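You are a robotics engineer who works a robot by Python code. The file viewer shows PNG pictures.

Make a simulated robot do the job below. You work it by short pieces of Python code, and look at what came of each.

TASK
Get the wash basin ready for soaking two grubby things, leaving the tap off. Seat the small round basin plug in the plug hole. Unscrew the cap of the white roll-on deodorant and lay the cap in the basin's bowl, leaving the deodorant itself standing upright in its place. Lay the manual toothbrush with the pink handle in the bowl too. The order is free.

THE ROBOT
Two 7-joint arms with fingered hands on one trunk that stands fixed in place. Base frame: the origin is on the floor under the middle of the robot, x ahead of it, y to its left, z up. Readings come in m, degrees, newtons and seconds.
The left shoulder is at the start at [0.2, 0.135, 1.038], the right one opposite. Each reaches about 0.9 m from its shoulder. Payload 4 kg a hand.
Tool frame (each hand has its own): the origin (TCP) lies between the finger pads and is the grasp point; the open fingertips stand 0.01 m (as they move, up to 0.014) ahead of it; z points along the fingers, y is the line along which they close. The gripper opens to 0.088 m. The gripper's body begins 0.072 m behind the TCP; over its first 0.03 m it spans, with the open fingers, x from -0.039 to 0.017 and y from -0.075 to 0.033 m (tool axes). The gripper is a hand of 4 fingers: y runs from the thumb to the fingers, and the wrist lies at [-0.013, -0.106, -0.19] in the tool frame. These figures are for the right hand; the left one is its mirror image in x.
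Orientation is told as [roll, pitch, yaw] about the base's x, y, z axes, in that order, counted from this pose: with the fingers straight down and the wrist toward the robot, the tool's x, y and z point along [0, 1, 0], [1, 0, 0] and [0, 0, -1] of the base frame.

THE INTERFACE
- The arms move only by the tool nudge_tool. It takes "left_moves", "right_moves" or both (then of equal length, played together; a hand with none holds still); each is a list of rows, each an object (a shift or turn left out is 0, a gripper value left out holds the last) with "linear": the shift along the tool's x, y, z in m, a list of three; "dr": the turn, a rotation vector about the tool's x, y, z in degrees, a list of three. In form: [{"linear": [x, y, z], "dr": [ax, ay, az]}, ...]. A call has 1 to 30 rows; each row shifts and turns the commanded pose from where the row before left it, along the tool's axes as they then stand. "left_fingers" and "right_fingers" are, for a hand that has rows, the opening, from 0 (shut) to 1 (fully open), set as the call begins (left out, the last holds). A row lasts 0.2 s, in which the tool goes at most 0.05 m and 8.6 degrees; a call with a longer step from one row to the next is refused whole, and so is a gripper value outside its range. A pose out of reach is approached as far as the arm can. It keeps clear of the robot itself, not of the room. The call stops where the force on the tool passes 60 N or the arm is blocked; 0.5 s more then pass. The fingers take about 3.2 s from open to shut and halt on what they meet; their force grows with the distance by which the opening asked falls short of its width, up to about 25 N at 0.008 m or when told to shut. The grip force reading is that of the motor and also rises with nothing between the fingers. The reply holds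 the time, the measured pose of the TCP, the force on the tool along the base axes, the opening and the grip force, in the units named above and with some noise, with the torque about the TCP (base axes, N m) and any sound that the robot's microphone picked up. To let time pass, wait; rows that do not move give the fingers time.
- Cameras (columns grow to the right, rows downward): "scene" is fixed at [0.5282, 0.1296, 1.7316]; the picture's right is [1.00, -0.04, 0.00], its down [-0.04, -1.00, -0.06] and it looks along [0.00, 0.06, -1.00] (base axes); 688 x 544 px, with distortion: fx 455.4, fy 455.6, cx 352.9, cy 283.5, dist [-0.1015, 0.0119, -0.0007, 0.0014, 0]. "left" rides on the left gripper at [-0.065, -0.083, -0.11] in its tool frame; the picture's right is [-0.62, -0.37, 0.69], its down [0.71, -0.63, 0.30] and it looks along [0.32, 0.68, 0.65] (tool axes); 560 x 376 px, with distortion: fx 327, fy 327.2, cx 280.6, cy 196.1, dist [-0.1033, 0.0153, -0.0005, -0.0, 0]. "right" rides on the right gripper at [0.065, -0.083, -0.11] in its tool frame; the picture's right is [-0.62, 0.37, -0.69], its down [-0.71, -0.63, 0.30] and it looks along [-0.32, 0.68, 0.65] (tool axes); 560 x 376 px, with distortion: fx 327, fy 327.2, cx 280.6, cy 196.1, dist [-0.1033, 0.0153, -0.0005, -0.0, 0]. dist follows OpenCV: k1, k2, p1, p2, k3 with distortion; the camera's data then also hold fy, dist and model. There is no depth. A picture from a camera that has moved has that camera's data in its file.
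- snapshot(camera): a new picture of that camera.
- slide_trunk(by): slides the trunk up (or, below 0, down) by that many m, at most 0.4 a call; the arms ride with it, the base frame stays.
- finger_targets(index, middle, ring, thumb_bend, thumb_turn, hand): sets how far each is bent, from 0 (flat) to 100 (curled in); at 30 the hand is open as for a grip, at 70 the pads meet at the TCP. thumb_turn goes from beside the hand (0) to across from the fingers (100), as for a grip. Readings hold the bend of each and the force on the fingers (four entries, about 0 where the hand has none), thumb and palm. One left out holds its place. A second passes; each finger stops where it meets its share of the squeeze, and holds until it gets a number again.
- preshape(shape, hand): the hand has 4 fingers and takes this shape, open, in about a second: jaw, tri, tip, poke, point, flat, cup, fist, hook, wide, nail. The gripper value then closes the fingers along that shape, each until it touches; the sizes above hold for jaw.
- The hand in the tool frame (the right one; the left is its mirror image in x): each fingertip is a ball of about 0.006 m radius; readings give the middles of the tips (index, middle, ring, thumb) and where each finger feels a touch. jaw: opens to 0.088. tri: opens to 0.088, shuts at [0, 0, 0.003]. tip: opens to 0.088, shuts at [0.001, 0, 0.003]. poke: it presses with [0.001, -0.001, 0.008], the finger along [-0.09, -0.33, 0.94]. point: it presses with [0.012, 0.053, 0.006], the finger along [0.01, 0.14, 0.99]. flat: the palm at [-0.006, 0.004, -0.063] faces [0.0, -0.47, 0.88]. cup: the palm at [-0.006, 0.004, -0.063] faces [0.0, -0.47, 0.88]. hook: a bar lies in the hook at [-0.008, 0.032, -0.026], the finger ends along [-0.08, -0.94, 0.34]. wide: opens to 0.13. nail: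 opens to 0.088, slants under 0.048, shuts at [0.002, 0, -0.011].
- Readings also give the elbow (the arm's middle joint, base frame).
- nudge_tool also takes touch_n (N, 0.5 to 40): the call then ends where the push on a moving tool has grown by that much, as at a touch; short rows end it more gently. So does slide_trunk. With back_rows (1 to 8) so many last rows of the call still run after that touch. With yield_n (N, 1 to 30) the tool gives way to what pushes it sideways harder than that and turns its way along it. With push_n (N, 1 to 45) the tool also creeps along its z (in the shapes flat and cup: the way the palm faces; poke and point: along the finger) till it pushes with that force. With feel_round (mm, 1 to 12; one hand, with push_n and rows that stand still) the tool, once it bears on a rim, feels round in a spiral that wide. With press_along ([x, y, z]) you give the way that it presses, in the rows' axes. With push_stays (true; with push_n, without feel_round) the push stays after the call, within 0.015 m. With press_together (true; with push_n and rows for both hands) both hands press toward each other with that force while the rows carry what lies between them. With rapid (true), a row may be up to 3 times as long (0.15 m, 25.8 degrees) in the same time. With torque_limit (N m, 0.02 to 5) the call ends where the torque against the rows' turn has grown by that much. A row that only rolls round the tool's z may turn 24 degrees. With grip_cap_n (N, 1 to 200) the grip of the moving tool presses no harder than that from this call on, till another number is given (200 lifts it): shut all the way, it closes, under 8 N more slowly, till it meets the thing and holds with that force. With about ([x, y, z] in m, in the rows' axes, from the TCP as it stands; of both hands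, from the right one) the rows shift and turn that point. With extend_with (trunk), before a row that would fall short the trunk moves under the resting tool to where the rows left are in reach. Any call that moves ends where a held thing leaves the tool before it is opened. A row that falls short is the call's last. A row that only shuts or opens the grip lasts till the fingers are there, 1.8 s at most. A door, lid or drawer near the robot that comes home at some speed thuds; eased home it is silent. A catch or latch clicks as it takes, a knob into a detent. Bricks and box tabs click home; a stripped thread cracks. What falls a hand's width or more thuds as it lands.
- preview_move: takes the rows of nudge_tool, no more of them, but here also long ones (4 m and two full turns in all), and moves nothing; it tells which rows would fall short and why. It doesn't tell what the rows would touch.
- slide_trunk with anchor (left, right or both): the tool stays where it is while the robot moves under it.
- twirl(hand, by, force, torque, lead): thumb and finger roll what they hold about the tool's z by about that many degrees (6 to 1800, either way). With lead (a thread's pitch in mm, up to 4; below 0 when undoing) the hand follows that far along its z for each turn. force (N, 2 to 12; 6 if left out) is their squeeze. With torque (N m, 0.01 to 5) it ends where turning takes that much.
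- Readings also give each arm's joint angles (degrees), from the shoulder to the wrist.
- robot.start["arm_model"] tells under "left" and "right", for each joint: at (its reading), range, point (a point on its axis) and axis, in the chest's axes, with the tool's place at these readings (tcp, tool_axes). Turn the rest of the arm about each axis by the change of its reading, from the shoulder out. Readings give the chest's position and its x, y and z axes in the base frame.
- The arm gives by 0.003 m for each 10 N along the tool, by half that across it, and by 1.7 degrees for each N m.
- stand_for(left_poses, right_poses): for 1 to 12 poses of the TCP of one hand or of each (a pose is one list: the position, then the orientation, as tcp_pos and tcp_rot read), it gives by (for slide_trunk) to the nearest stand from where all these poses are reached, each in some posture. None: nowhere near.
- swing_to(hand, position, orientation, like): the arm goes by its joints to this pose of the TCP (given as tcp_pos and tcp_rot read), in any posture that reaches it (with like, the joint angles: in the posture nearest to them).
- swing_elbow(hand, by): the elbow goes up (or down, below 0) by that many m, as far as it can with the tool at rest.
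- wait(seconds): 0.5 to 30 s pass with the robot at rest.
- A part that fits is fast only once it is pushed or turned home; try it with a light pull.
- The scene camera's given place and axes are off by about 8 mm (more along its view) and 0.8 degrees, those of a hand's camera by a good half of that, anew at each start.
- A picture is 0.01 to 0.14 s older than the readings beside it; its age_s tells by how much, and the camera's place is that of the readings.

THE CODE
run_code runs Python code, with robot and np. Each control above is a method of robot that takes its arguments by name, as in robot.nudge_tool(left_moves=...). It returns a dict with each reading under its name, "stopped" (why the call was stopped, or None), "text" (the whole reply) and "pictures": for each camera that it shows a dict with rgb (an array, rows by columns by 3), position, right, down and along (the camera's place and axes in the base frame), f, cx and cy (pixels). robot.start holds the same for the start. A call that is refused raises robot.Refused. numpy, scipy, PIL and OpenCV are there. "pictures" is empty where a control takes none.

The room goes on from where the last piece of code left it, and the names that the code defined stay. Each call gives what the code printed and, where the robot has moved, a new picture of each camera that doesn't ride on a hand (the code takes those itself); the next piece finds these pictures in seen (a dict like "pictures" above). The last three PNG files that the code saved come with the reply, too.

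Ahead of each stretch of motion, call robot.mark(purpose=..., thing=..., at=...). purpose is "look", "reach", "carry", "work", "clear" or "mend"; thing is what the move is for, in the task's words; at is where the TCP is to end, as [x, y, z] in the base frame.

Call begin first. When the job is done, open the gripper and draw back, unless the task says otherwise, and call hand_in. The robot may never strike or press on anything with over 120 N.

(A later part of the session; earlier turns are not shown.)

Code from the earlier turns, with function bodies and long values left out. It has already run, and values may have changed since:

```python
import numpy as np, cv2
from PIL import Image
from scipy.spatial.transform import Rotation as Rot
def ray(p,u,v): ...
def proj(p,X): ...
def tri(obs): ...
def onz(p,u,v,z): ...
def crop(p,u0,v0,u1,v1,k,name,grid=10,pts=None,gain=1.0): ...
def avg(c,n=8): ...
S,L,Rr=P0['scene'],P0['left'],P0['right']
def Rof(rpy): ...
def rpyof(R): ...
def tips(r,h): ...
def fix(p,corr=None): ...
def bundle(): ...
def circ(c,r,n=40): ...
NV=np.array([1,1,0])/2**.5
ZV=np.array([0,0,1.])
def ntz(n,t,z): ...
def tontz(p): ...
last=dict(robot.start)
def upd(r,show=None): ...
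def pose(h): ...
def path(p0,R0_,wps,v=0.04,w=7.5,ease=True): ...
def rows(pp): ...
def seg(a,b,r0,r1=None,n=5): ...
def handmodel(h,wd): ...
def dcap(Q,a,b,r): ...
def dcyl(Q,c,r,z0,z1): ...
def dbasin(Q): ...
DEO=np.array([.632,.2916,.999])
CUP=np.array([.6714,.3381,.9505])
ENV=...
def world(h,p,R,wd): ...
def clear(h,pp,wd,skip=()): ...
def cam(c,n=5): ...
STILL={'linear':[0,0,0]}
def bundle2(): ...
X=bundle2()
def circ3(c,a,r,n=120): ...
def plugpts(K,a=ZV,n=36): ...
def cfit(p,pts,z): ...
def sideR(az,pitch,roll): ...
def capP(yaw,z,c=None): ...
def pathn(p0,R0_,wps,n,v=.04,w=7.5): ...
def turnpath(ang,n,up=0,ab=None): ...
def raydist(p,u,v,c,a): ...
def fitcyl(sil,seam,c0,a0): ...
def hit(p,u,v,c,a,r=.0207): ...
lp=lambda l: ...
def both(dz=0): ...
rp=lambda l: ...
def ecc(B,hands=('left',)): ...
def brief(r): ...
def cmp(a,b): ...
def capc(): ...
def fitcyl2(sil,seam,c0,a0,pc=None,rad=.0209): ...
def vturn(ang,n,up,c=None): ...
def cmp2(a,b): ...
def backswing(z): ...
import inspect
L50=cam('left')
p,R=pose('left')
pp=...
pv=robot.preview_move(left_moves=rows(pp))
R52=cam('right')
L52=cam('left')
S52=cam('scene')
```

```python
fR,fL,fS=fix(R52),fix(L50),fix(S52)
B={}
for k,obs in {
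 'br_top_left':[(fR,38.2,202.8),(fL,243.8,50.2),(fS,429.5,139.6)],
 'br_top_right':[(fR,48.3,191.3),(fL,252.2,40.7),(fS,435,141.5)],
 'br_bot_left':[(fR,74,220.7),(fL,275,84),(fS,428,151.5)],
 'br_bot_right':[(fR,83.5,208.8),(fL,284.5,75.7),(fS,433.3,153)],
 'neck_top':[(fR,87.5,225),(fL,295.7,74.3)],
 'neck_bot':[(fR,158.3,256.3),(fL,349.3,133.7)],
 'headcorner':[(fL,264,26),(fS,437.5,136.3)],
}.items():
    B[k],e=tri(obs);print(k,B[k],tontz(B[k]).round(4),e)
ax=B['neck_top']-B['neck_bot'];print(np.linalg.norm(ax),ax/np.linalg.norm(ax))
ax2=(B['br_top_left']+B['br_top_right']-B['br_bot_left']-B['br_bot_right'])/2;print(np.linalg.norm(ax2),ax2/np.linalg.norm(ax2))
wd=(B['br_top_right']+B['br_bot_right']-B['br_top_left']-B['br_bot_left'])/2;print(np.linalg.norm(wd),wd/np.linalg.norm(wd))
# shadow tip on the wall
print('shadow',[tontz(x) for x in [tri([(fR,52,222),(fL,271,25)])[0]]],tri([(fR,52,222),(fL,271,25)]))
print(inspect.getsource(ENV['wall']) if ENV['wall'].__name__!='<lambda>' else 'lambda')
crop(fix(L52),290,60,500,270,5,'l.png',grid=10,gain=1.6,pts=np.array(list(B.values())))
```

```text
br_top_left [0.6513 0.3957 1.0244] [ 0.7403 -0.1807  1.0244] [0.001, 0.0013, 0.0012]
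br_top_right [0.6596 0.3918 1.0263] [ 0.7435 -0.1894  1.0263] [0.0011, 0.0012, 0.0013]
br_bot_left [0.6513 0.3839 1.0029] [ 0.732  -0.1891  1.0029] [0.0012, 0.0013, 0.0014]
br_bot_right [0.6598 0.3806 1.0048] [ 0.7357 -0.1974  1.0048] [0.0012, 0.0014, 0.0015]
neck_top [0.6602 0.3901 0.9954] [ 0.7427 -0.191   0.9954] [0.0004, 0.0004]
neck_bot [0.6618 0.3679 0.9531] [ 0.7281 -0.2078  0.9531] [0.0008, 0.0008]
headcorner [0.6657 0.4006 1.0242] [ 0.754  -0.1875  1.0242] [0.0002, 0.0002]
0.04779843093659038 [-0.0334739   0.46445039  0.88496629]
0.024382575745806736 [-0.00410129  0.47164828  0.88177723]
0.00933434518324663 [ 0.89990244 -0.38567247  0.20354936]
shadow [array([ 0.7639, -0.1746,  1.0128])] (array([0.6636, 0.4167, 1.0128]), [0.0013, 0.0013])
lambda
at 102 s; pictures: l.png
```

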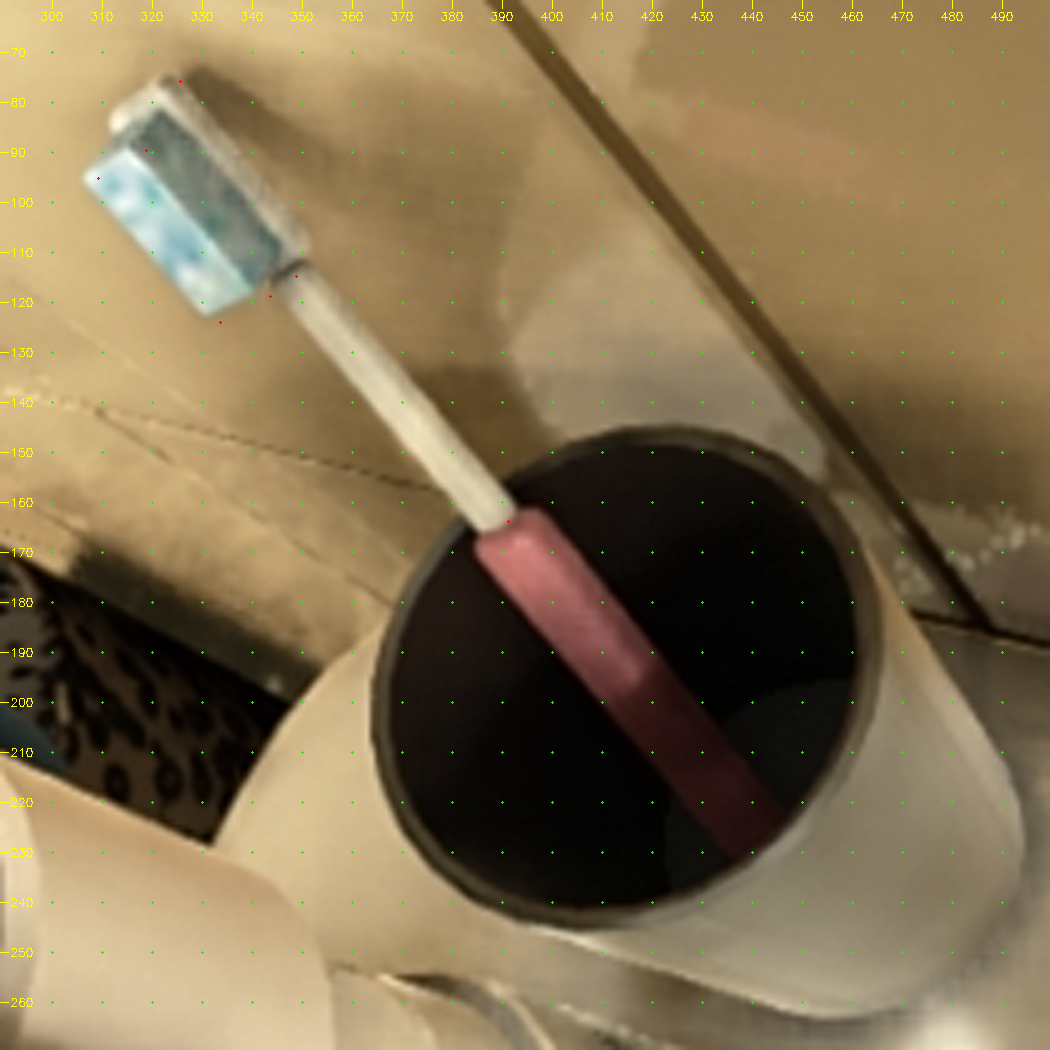

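```python
def enh(p,u0,v0,u1,v1,k,name,lo,hi,pts=None):
    q=dict(p);g=cv2.GaussianBlur(p['rgb'].astype(np.float32).mean(2),(0,0),.8)
    g=np.clip((g-lo)/(hi-lo),0,1)*255;q['rgb']=np.dstack([g]*3).astype(np.uint8);crop(q,u0,v0,u1,v1,k,name,grid=20,pts=pts)
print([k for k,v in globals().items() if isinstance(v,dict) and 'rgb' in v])
for q,c in ((S,'scene'),(L,'left'),(Rr,'right')): q['cam']=c
enh(fix(S),280,150,620,490,3,'s.png',110,200)
crop(fix(Rr),0,0,560,376,2,'r.png',grid=40)
crop(fix(L),0,0,560,376,2,'l.png',grid=40)
```

```text
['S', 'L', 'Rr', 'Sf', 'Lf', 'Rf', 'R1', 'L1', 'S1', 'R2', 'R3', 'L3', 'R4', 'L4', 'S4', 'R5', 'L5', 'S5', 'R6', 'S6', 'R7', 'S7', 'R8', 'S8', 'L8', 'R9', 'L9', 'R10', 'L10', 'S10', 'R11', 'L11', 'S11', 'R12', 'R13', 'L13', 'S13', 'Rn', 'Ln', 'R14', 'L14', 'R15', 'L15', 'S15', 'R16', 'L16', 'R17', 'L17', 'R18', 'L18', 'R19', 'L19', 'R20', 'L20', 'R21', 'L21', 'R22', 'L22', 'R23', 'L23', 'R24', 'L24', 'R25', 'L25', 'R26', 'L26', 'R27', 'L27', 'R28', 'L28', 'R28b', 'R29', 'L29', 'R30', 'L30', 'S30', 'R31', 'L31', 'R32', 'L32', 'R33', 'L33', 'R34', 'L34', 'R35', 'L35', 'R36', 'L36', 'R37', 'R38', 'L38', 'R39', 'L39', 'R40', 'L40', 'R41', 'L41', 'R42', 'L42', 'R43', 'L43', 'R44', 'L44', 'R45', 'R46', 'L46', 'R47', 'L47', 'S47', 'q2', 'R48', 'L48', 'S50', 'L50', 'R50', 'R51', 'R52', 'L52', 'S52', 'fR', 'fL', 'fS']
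at 102 s; pictures: s.png, r.png, l.png
```

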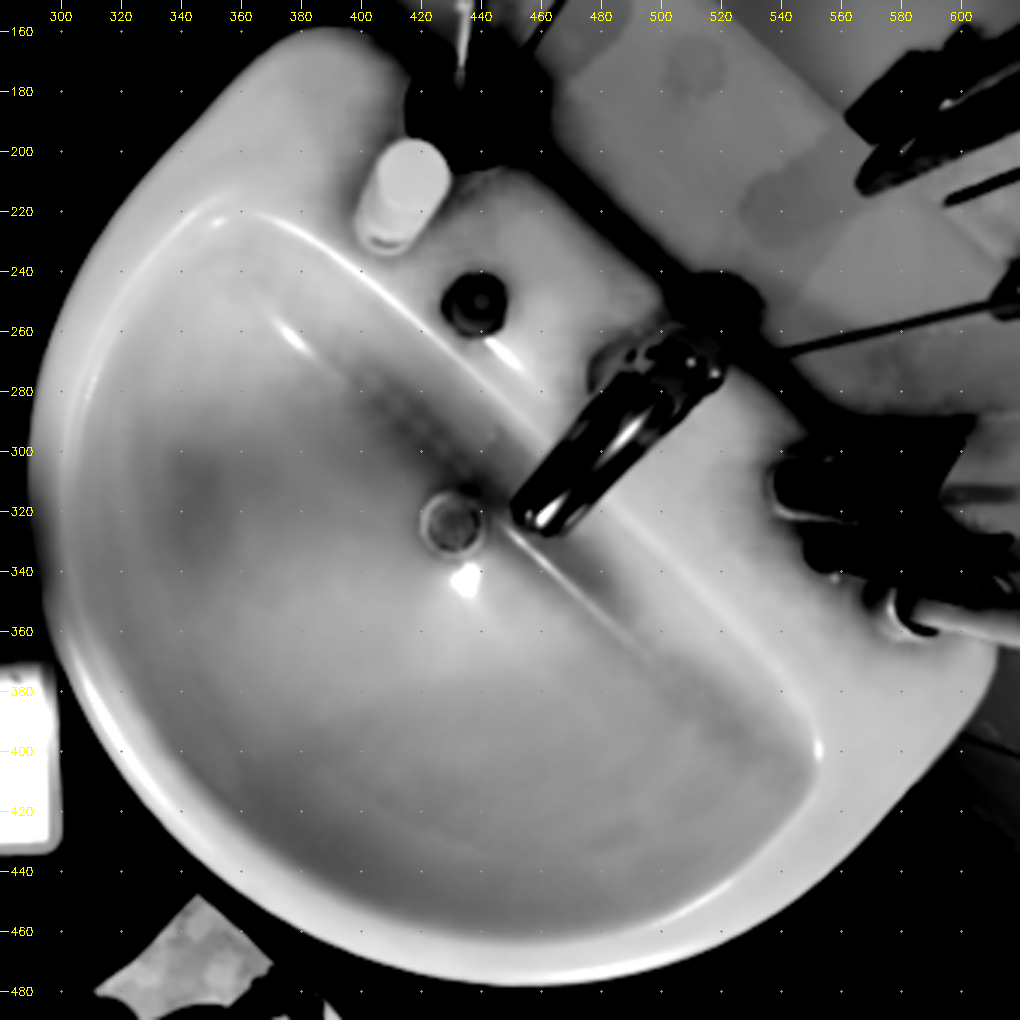

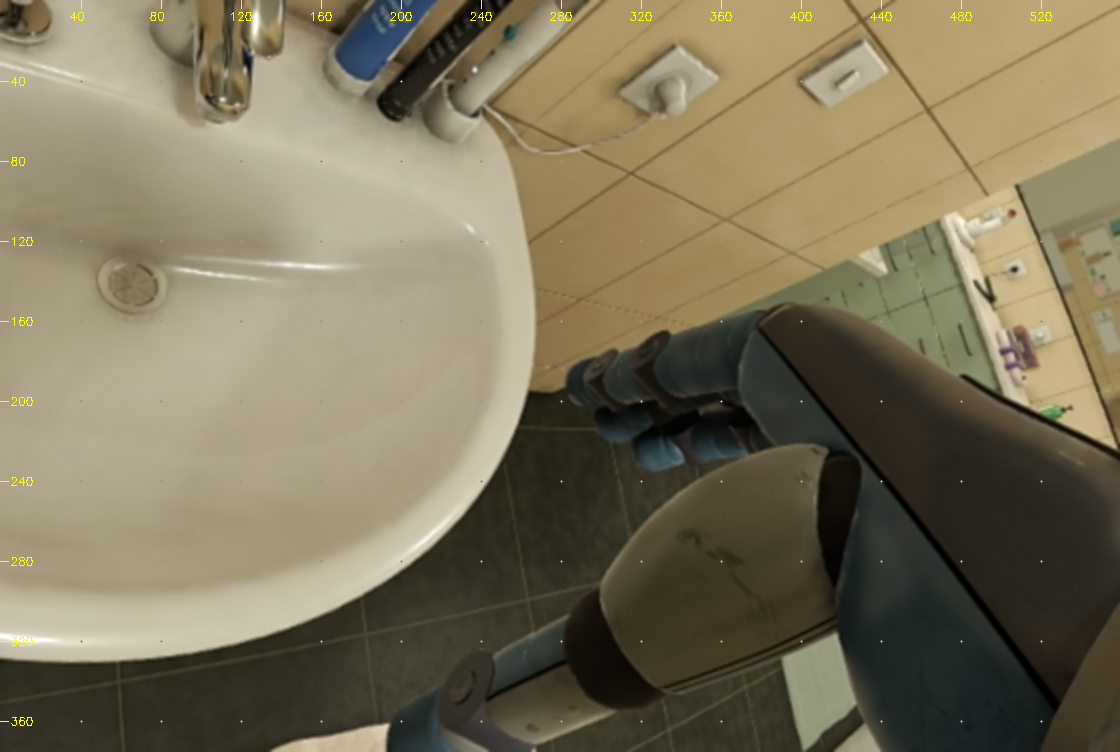

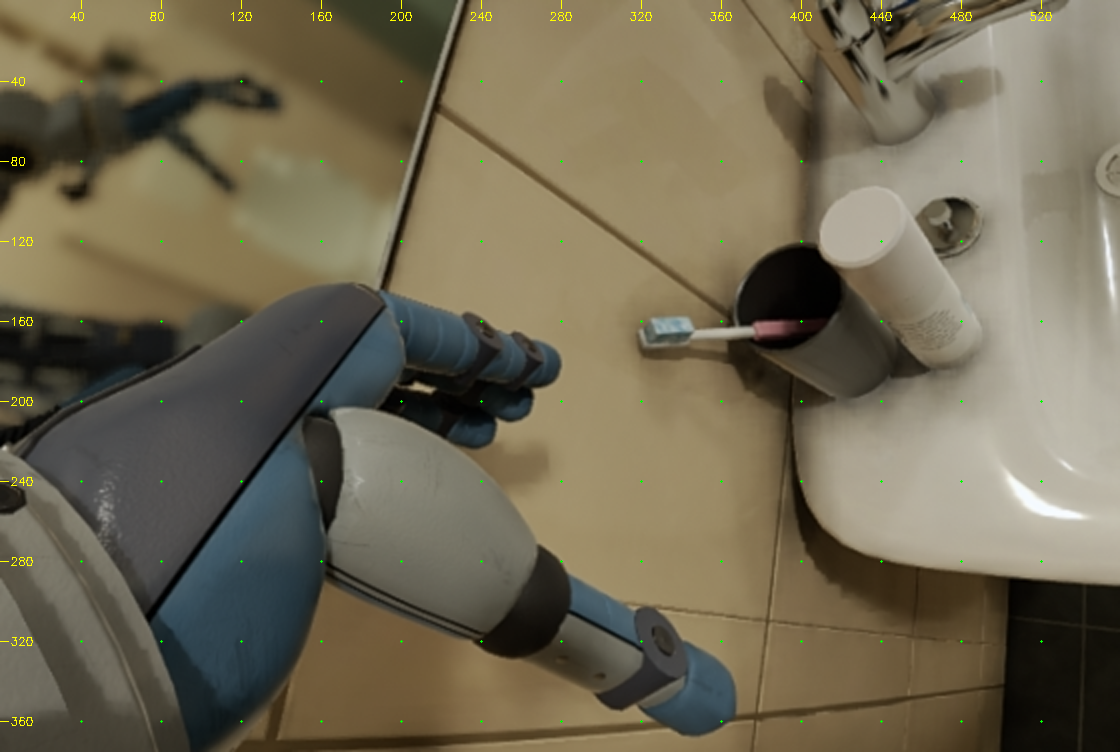

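```python
def hp(p,s1=1.2,s2=6):
    g=np.log(p['rgb'].astype(np.float32).mean(2)+5)
    return cv2.GaussianBlur(g,(0,0),s1)-cv2.GaussianBlur(g,(0,0),s2)
names=['R1','R4','R5','R6','R7','R10','R13','R14','R15']
ims=[]
for k in names:
    q=globals()[k];print(k,tontz(np.array(q['position'])).round(3))
    im=np.clip(128+hp(q)*6000,0,255).astype(np.uint8);cv2.putText(im,k,(10,30),0,1,255,2);ims.append(im)
Image.fromarray(np.vstack([np.hstack(ims[i:i+3]) for i in (0,3,6)])).save('m.png')
Image.fromarray(np.vstack([np.hstack([globals()[k]['rgb'] for k in names[i:i+3]]) for i in (0,3,6)]).astype(np.uint8)).save('m2.png')
```

```text
R1 [ 0.572 -0.254  1.025]
R4 [ 0.451 -0.349  0.881]
R5 [ 0.463 -0.358  0.858]
R6 [ 0.464 -0.358  0.847]
R7 [ 0.462 -0.356  0.842]
R10 [ 0.467 -0.36   0.847]
R13 [ 0.498 -0.187  1.008]
R14 [ 0.539 -0.174  0.994]
R15 [ 0.54  -0.176  0.995]
at 102 s; pictures: m.png, m2.png
```

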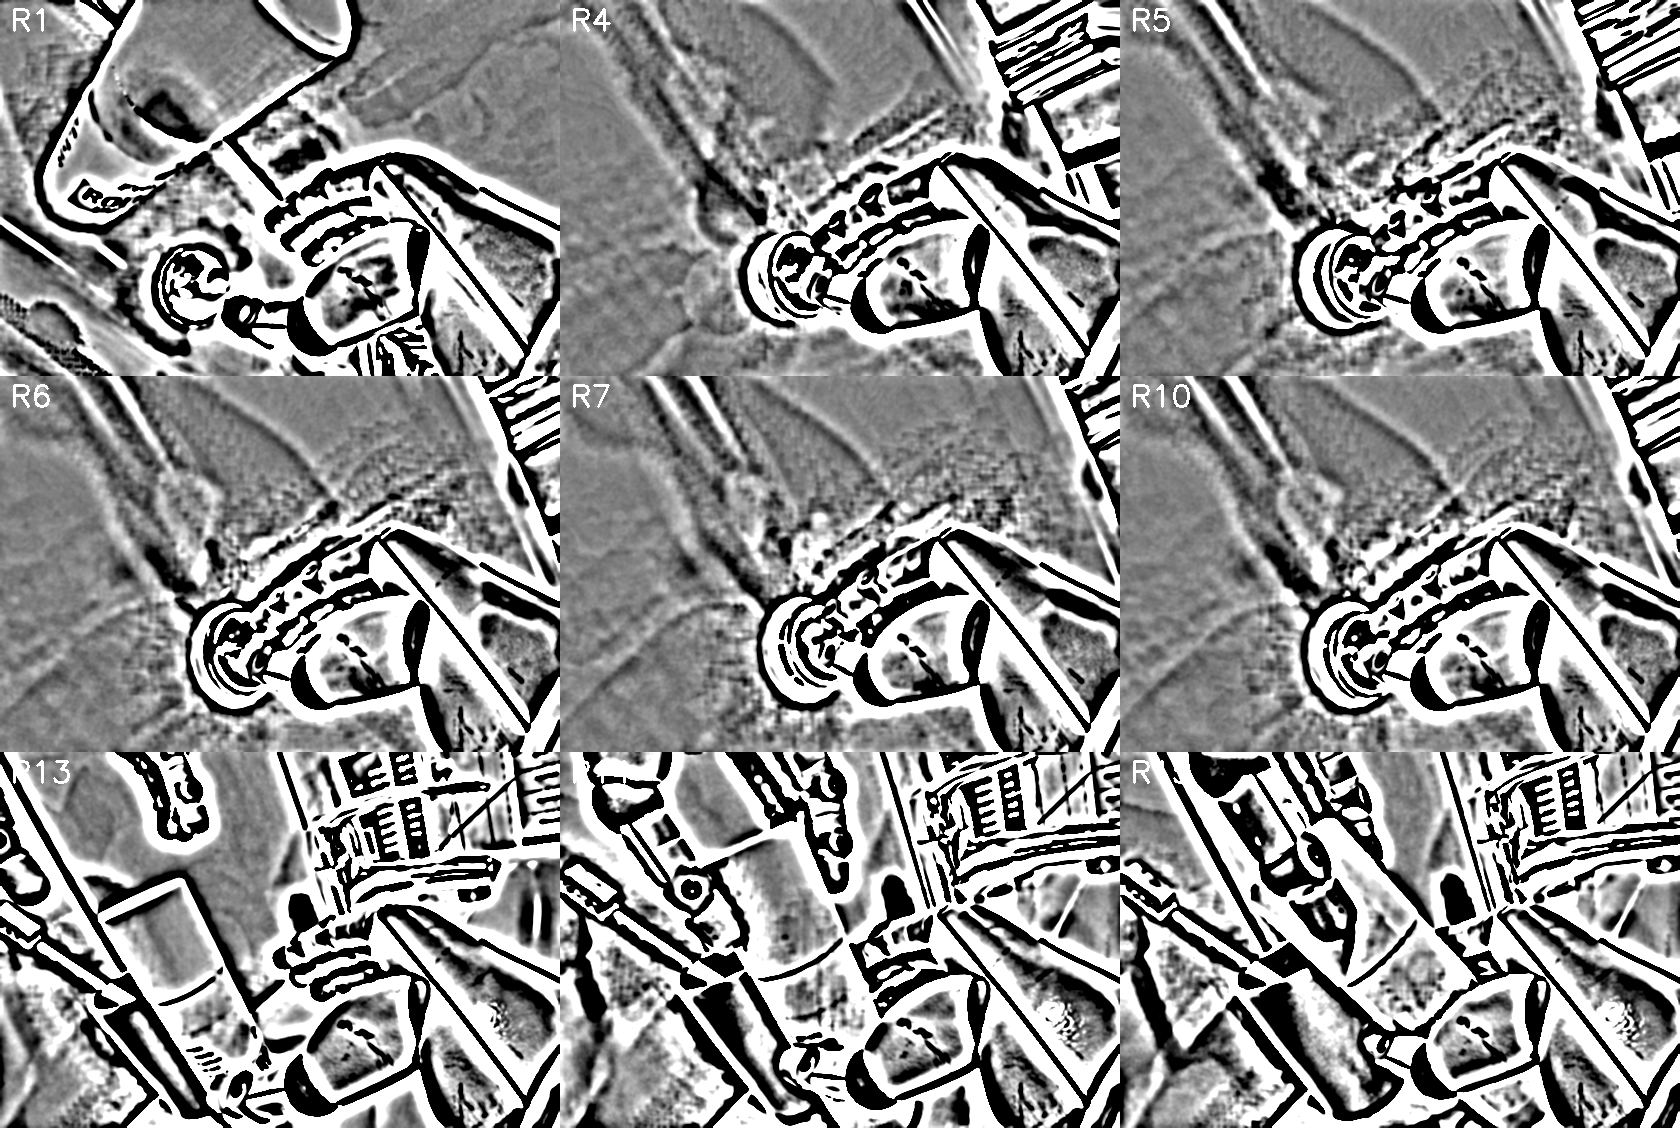

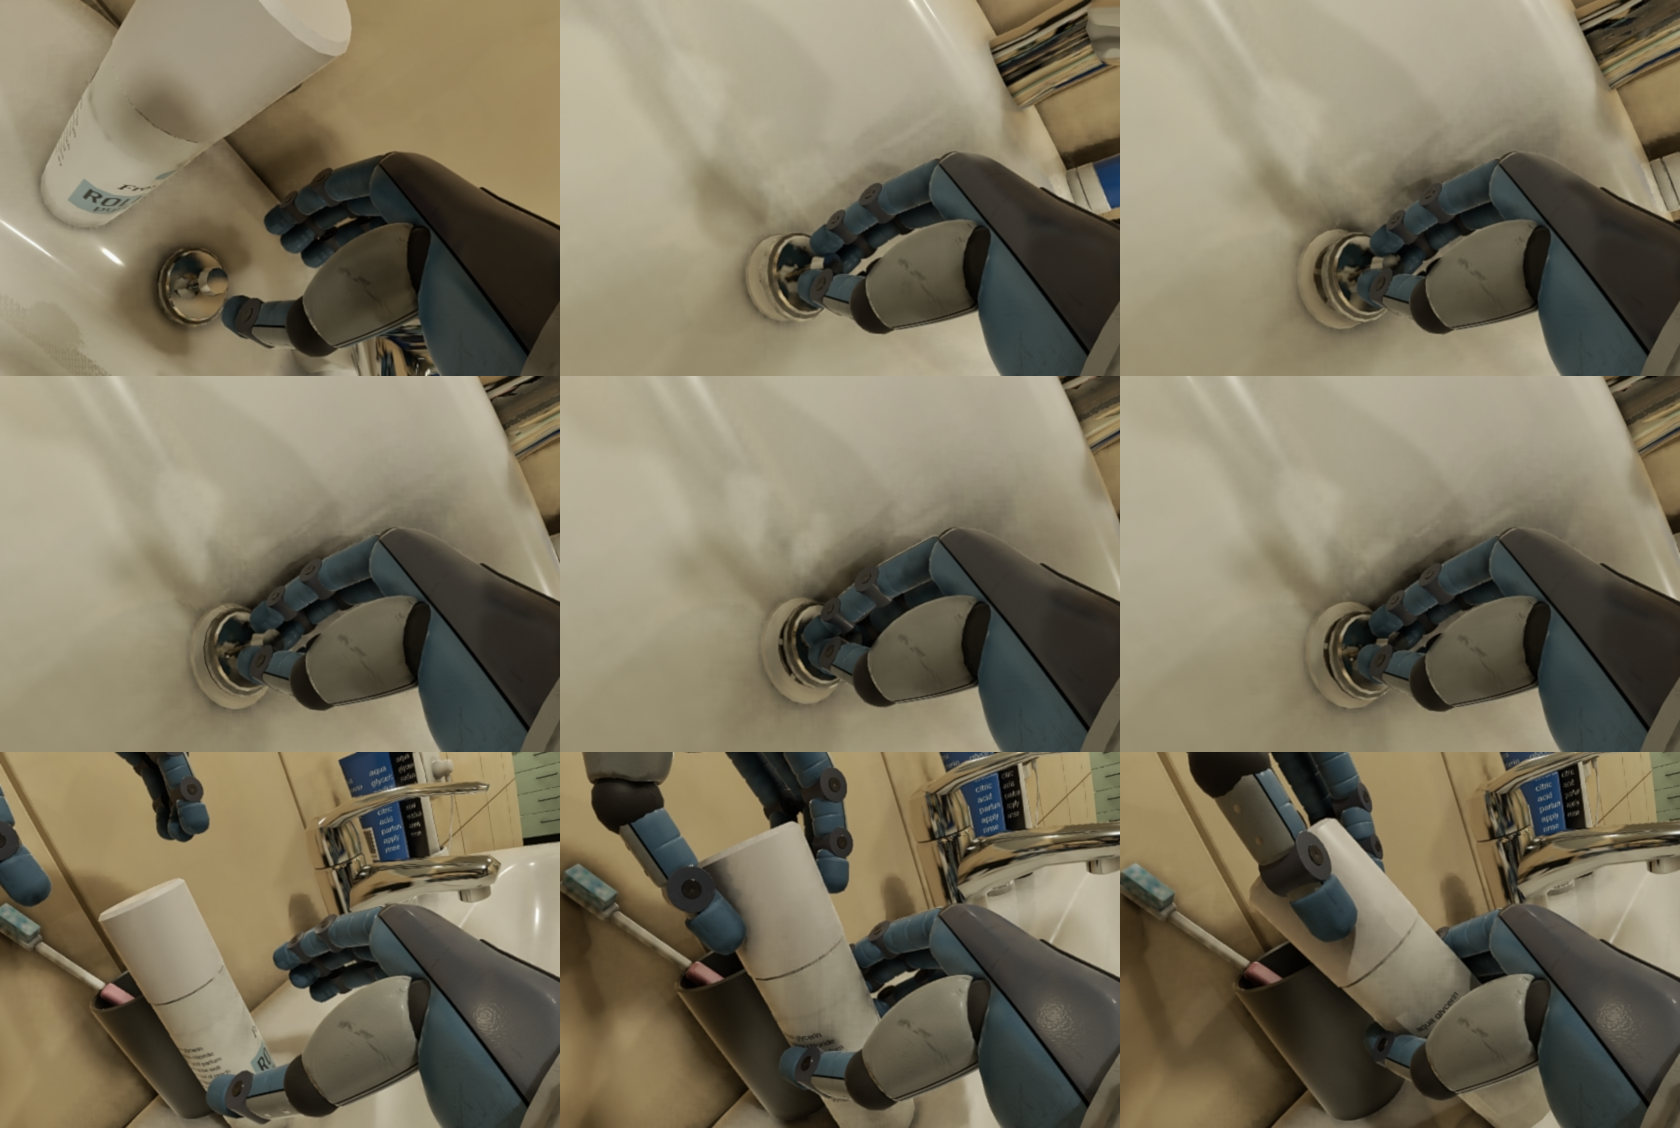

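```python
print(DEO,CUP,X.keys())
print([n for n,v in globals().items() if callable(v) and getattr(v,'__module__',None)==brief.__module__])
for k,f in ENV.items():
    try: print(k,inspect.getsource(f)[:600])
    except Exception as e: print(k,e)
print(robot.start['arm_model']['left']);print(robot.start['arm_model']['right'])
```

```text
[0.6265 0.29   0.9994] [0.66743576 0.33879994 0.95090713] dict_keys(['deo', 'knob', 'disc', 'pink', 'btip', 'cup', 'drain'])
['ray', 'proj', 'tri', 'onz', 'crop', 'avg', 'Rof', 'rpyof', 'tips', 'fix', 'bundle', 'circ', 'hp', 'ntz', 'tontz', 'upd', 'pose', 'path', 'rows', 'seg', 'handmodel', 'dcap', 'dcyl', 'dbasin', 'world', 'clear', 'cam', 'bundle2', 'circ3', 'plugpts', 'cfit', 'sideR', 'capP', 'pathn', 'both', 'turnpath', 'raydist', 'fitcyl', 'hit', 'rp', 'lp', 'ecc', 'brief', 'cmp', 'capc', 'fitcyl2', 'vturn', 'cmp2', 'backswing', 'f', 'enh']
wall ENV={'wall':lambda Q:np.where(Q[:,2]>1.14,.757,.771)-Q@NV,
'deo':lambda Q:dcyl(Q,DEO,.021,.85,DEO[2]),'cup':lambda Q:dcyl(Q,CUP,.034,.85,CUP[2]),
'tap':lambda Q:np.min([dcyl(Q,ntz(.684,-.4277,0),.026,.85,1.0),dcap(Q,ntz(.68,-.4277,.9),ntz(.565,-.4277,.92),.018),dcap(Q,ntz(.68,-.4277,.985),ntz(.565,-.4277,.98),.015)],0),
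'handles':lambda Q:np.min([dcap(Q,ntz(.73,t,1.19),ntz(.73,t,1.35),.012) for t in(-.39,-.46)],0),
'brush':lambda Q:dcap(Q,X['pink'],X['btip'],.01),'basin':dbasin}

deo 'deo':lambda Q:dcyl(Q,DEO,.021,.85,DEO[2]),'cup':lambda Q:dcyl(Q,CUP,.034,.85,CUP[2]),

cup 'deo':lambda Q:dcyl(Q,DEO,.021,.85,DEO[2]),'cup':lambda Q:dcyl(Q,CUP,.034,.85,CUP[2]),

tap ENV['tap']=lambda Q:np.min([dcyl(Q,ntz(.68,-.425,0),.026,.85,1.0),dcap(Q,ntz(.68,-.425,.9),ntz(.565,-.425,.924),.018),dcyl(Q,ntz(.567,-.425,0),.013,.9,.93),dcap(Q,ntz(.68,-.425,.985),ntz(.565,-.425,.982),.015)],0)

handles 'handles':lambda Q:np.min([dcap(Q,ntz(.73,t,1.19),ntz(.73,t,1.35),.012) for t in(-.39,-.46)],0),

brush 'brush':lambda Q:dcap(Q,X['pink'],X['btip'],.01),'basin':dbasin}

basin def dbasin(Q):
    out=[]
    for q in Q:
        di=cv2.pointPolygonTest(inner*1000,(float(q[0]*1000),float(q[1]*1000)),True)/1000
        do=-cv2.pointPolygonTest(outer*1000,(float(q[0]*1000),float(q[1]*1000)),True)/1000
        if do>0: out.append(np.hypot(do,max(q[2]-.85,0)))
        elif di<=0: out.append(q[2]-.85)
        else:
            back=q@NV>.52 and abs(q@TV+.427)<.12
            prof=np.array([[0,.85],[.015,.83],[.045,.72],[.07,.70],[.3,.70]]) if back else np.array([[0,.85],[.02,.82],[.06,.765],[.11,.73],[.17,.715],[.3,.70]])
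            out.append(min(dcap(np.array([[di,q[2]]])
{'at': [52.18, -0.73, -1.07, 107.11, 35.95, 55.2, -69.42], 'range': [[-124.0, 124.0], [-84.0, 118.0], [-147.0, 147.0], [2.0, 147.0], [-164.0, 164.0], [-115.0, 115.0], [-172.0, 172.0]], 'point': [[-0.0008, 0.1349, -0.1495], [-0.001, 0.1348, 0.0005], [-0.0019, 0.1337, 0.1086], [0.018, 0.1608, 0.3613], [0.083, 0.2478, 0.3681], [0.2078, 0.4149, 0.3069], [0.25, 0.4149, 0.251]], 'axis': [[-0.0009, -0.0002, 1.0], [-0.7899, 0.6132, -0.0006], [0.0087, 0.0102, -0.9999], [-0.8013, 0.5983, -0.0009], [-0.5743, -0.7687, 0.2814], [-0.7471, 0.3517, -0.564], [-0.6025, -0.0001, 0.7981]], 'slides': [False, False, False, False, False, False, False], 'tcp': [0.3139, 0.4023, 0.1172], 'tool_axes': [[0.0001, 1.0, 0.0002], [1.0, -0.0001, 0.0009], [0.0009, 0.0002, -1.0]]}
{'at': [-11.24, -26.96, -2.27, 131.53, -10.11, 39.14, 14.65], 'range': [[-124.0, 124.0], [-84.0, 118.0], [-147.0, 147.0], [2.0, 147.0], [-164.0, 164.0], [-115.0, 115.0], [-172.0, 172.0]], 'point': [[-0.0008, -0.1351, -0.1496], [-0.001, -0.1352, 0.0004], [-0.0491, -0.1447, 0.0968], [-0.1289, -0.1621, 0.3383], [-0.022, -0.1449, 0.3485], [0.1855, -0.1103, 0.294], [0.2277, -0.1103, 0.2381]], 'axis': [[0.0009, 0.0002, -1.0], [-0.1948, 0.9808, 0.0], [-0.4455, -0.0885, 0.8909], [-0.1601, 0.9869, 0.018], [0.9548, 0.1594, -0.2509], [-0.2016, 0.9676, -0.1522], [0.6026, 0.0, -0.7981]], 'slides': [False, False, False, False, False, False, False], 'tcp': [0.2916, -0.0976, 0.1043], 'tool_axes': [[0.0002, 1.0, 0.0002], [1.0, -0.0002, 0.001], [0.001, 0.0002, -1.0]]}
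at 102 s; pictures: none, as the robot has not moved
```

```python
AM=robot.start['arm_model']
def fk(h,q,full=False):
    m=AM[h];R=np.eye(3);t=np.zeros(3);P=[];A=[]
    for i in range(7):
        a=np.array(m['axis'][i]);a=a/np.linalg.norm(a);c=np.array(m['point'][i])
        P.append(R@c+t);A.append(R@a)
        Ri=Rot.from_rotvec(a*np.radians(q[i]-m['at'][i])).as_matrix()
        t=t+R@(c-Ri@c);R=R@Ri
    C=np.array(last['chest position'],float)
    U,_,Vt=np.linalg.svd(np.array(m['tool_axes']).T)
    p=C+R@np.array(m['tcp'])+t;Rt=R@(U@Vt)
    return (p,Rt,np.array(P)+C,np.array(A)) if full else (p,Rt)
def ik(h,q,p,R,it=40):
    q=np.array(q,float);lo,hi=np.array(AM[h]['range']).T
    for _ in range(it):
        p0,R0,P,A=fk(h,q,True)
        e=np.r_[p-p0,.3*Rot.from_matrix(R@R0.T).as_rotvec()]
        if np.linalg.norm(e)<2e-4: break
        J=np.r_[np.cross(A,p0-P).T,.3*A.T]
        w=np.clip(np.minimum(q-lo,hi-q)/20,.02,1)
        dq=w*(J.T@np.linalg.solve((J*w)@J.T+1e-4*np.eye(6),e))
        q=np.clip(q+np.clip(np.degrees(dq),-10,10),lo+1,hi-1)
    return q,np.linalg.norm(e)
def track(h,pp,q=None):
    q=np.array(last[h+'_joint angles'] if q is None else q,float);Q=[];E=[]
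    for p,R in pp:
        q,e=ik(h,q,p,R);Q.append(q);E.append(e)
    return np.array(Q),max(E)
for h in('left','right'):
    p,R,P,A=fk(h,last[h+'_joint angles'],True);print(h,(p-pose(h)[0]).round(4),P[3].round(3),P[5].round(3))
DEO=np.array([.6252,.2915,.983])
X['pink']=B['neck_bot'];AX=np.array([-.028,.466,.884]);AX/=np.linalg.norm(AX);X['btip']=B['neck_top']+AX*.028
ENV['wall']=lambda Q:np.where(Q[:,2]>1.14,.757,.765)-Q@NV
def brushR(h,az,d=0):
    z=np.array([np.cos(np.radians(az)),np.sin(np.radians(az)),0]);z[2]=-(z@AX)/AX[2];z/=np.linalg.norm(z)
    x=AX*(1 if h=='right' else -1);y=np.cross(z,x)
    return np.c_[x,y,z]@Rot.from_euler('y',-d*(1 if h=='right' else -1),degrees=True).as_matrix()
G=B['neck_top']-AX*.014
for h in('left','right'):
  for az in(0,15,30,45,60,75):
    for d in(0,10):
        R=brushR(h,az,d);p=G-R[:,2]*.002
        pp=[(p-R[:,2]*s,R) for s in(.06,.04,.02,0)]
        c=clear(h,pp,.028,skip=('brush','handles','basin'))
        q0=AM[h]['at'] if h=='left' else last['right_joint angles']
        p0,R0_=fk(h,q0);Q,e=track(h,path(p0,R0_,[(p,R)]),q0)
        print(h,az,d,'pitch',round(np.degrees(np.arcsin(-R[2,2]))),{k:v[:2] for k,v in c.items()},Q[-1].round(),round(e,4),fk(h,Q[-1],True)[2][3].round(2))
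```

```text
left [-0.002   0.0009  0.0034] [0.376 0.088 1.352] [0.653 0.192 1.226]
right [-0.0012 -0.0002  0.0035] [ 0.546 -0.078  1.129] [0.46  0.147 0.915]
left 0 0 pitch -2 {'wall': (0.005, 'fing'), 'deo': (0.036, 'thumb'), 'cup': (0.012, 'fing'), 'tap': (0.189, 'thumb')} [-34. 108. -95. 140. 163.  76.  45.] 0.0331 [ 0.51 -0.02  0.93]
left 0 10 pitch 7 {'wall': (0.004, 'fing'), 'deo': (0.042, 'thumb'), 'cup': (0.013, 'fing'), 'tap': (0.189, 'thumb')} [-18.  44. -59. 138. 163.  59. -28.] 0.0002 [0.46 0.09 1.29]
left 15 0 pitch 6 {'wall': (0.009, 'fing'), 'deo': (0.023, 'wrist'), 'cup': (0.012, 'fing'), 'tap': (0.179, 'wrist')} [-42.  74. -81. 136. 163.  40.  16.] 0.0002 [ 0.48 -0.07  1.13]
left 15 10 pitch 15 {'wall': (0.009, 'fing'), 'deo': (0.033, 'thumb'), 'cup': (0.012, 'fing'), 'tap': (0.186, 'thumb')} [-36.  52. -73. 135. 163.  34. -11.] 0.0002 [ 0.46 -0.01  1.25]
left 30 0 pitch 13 {'wall': (0.014, 'fing'), 'deo': (0.005, 'palm'), 'cup': (0.011, 'fing'), 'tap': (0.128, 'wrist')} [-45.  64. -77. 129. 163.   9.  11.] 0.0002 [ 0.46 -0.07  1.19]
left 30 10 pitch 22 {'wall': (0.014, 'fing'), 'deo': (0.021, 'palm'), 'cup': (0.011, 'fing'), 'tap': (0.15, 'wrist')} [-41.  51. -73. 127. 163.   5.  -5.] 0.0002 [ 0.44 -0.03  1.25]
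left 45 0 pitch 19 {'wall': (0.017, 'thumb'), 'deo': (-0.002, 'palm'), 'cup': (0.01, 'fing'), 'tap': (0.086, 'wrist')} [-43.  60. -72. 118. 163. -18.  10.] 0.0312 [ 0.46 -0.06  1.21]
left 45 10 pitch 29 {'wall': (0.017, 'thumb'), 'deo': (0.012, 'palm'), 'cup': (0.01, 'fing'), 'tap': (0.113, 'wrist')} [123. -75.  90. 119.  57.  31. 113.] 0.1119 [ 0.42 -0.14  1.13]
left 60 0 pitch 24 {'wall': (0.013, 'thumb'), 'deo': (-0.004, 'palm'), 'cup': (0.008, 'fing'), 'tap': (0.056, 'wrist')} [123. -60. 111. 110. 163. -38.   7.] 0.1641 [ 0.4  -0.11  1.21]
left 60 10 pitch 33 {'wall': (0.013, 'thumb'), 'deo': (0.008, 'palm'), 'cup': (0.009, 'fing'), 'tap': (0.085, 'wrist')} [123. -53. 113. 110. 163. -40.  -3.] 0.1877 [ 0.39 -0.09  1.25]
left 75 0 pitch 27 {'wall': (0.009, 'thumb'), 'deo': (-0.005, 'palm'), 'cup': (0.007, 'fing'), 'tap': (0.028, 'wrist')} [123. -62. 114. 101. 163. -57.   6.] 0.2122 [ 0.41 -0.12  1.19]
left 75 10 pitch 36 {'wall': (0.008, 'cam'), 'deo': (0.005, 'fing'), 'cup': (0.008, 'fing'), 'tap': (0.057, 'wrist')} [123. -56. 116. 101. 163. -58.  -2.] 0.2328 [ 0.4  -0.1   1.23]
right 0 0 pitch -2 {'wall': (0.007, 'thumb'), 'deo': (0.023, 'fing'), 'cup': (0.013, 'fing'), 'tap': (0.18, 'fing')} [ -60.   87.   25.   31.   53. -113.   -1.] 0.0002 [0.37 0.19 1.02]
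right 0 10 pitch 7 {'wall': (-0.006, 'cam'), 'deo': (0.025, 'fing'), 'cup': (0.015, 'fing'), 'tap': (0.183, 'fing')} [ -63.   92.   31.   14.   52. -110.  -16.] 0.0002 [0.35 0.19 0.99]
right 15 0 pitch 6 {'wall': (0.012, 'thumb'), 'deo': (0.011, 'fing'), 'cup': (0.014, 'fing'), 'tap': (0.176, 'fing')} [ -45.   77.   44.   65.   38. -114.    5.] 0.0002 [0.44 0.13 1.1 ]
right 15 10 pitch 15 {'wall': (0.012, 'thumb'), 'deo': (0.015, 'fing'), 'cup': (0.015, 'fing'), 'tap': (0.179, 'fing')} [ -45.   77.   50.   61.   42. -114.   -4.] 0.0001 [0.43 0.14 1.1 ]
right 30 0 pitch 13 {'wall': (0.017, 'thumb'), 'deo': (-0.004, 'fing'), 'cup': (0.013, 'fing'), 'tap': (0.166, 'fing')} [ -33.   73.   54.   84.   31. -106.    4.] 0.0 [0.48 0.08 1.13]
right 30 10 pitch 22 {'wall': (0.017, 'thumb'), 'deo': (0.007, 'fing'), 'cup': (0.015, 'fing'), 'tap': (0.169, 'fing')} [ -35.   71.   55.   80.   40. -105.   -3.] 0.0 [0.47 0.09 1.14]
right 45 0 pitch 19 {'wall': (0.015, 'fing'), 'deo': (-0.006, 'palm'), 'cup': (0.012, 'fing'), 'tap': (0.156, 'fing')} [-25.  67.  56.  95.  31. -92.   6.] 0.0 [0.49 0.04 1.16]
right 45 10 pitch 29 {'wall': (0.014, 'fing'), 'deo': (0.005, 'fing'), 'cup': (0.014, 'fing'), 'tap': (0.16, 'fing')} [-27.  64.  56.  92.  41. -90.  -3.] 0.0 [0.48 0.04 1.18]
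right 60 0 pitch 24 {'wall': (0.01, 'fing'), 'deo': (-0.002, 'palm'), 'cup': (0.01, 'fing'), 'tap': (0.137, 'fing')} [-18.  61.  55. 101.  29. -74.   8.] 0.0 [ 0.5 -0.   1.2]
right 60 10 pitch 33 {'wall': (0.01, 'fing'), 'deo': (0.01, 'fing'), 'cup': (0.013, 'fing'), 'tap': (0.143, 'fing')} [-20.  58.  55.  98.  42. -71.  -3.] 0.0001 [0.49 0.   1.21]
right 75 0 pitch 27 {'wall': (0.006, 'fing'), 'deo': (0.001, 'palm'), 'cup': (0.008, 'fing'), 'tap': (0.113, 'palm')} [-13.  56.  53. 103.  26. -53.  12.] 0.0001 [ 0.5  -0.03  1.22]
right 75 10 pitch 36 {'wall': (0.006, 'fing'), 'deo': (0.016, 'palm'), 'cup': (0.011, 'fing'), 'tap': (0.124, 'fing')} [-17.  52.  51. 100.  41. -49.  -1.] 0.0001 [ 0.48 -0.02  1.24]
at 102 s; pictures: none, as the robot has not moved
```

```python
p,R=pose('right')
robot.mark(purpose='clear',thing='white roll-on deodorant',at=[.55,-.33,1.05])
r=brief(robot.nudge_tool(right_moves=[STILL],right_fingers=.7))
R53=cam('right');L53=cam('left')
ov=np.vstack([circ([*DEO[:2],z],r_) for z,r_ in((.853,.0205),(.954,.0205),(.982,.0175))])
crop(fix(R53),100,100,480,376,3,'r.png',grid=40,pts=ov);crop(fix(L53),300,140,560,376,4,'l.png',grid=40,pts=ov,gain=1.3)
```

```text
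stopped None 103.2
left_tcp_pos: [0.6294, 0.2961, 1.0338]
left_tcp_rot: [0.0, -0.3, 110.7]
left_contact_force: [-0.5, 0.0, 0.0]
left_ft_torque: [0.01, -0.02, 0.0]
left_grip_force: 12.6
left_bend: [58.0, 55.0, 62.0, 55.0, 100.0]
left_finger forces: [7.7, 5.1, 0.2, 0.0, 12.7, 0.0]
left_fingertips: [[-0.0049, 0.0192, 0.0034], [0.008, 0.0223, 0.0027], [0.0236, 0.0152, -0.0001], [0.0006, -0.0288, 0.0021]]
left_touch: [[-0.0048, 0.0158, 0.003], [0.0085, 0.0181, 0.0028], -, [-0.0006, -0.0239, 0.0032]]
right_tcp_pos: [0.6267, 0.2879, 0.9308]
right_tcp_rot: [90.1, -2.9, -20.7]
right_contact_force: [0.2, -0.4, -0.9]
right_ft_torque: [-0.02, 0.01, -0.03]
right_grip_force: 0.1
right_bend: [42.0, 42.0, 42.0, 43.0, 99.0]
right_finger forces: [0.1, 0.0, 0.0, 0.0, 0.1, 0.0]
right_fingertips: [[0.0052, 0.037, 0.0045], [-0.009, 0.0371, 0.0046], [-0.0235, 0.0375, 0.0004], [-0.0001, -0.0376, 0.0021]]
at 103 s; pictures: scene, r.png, l.png
```

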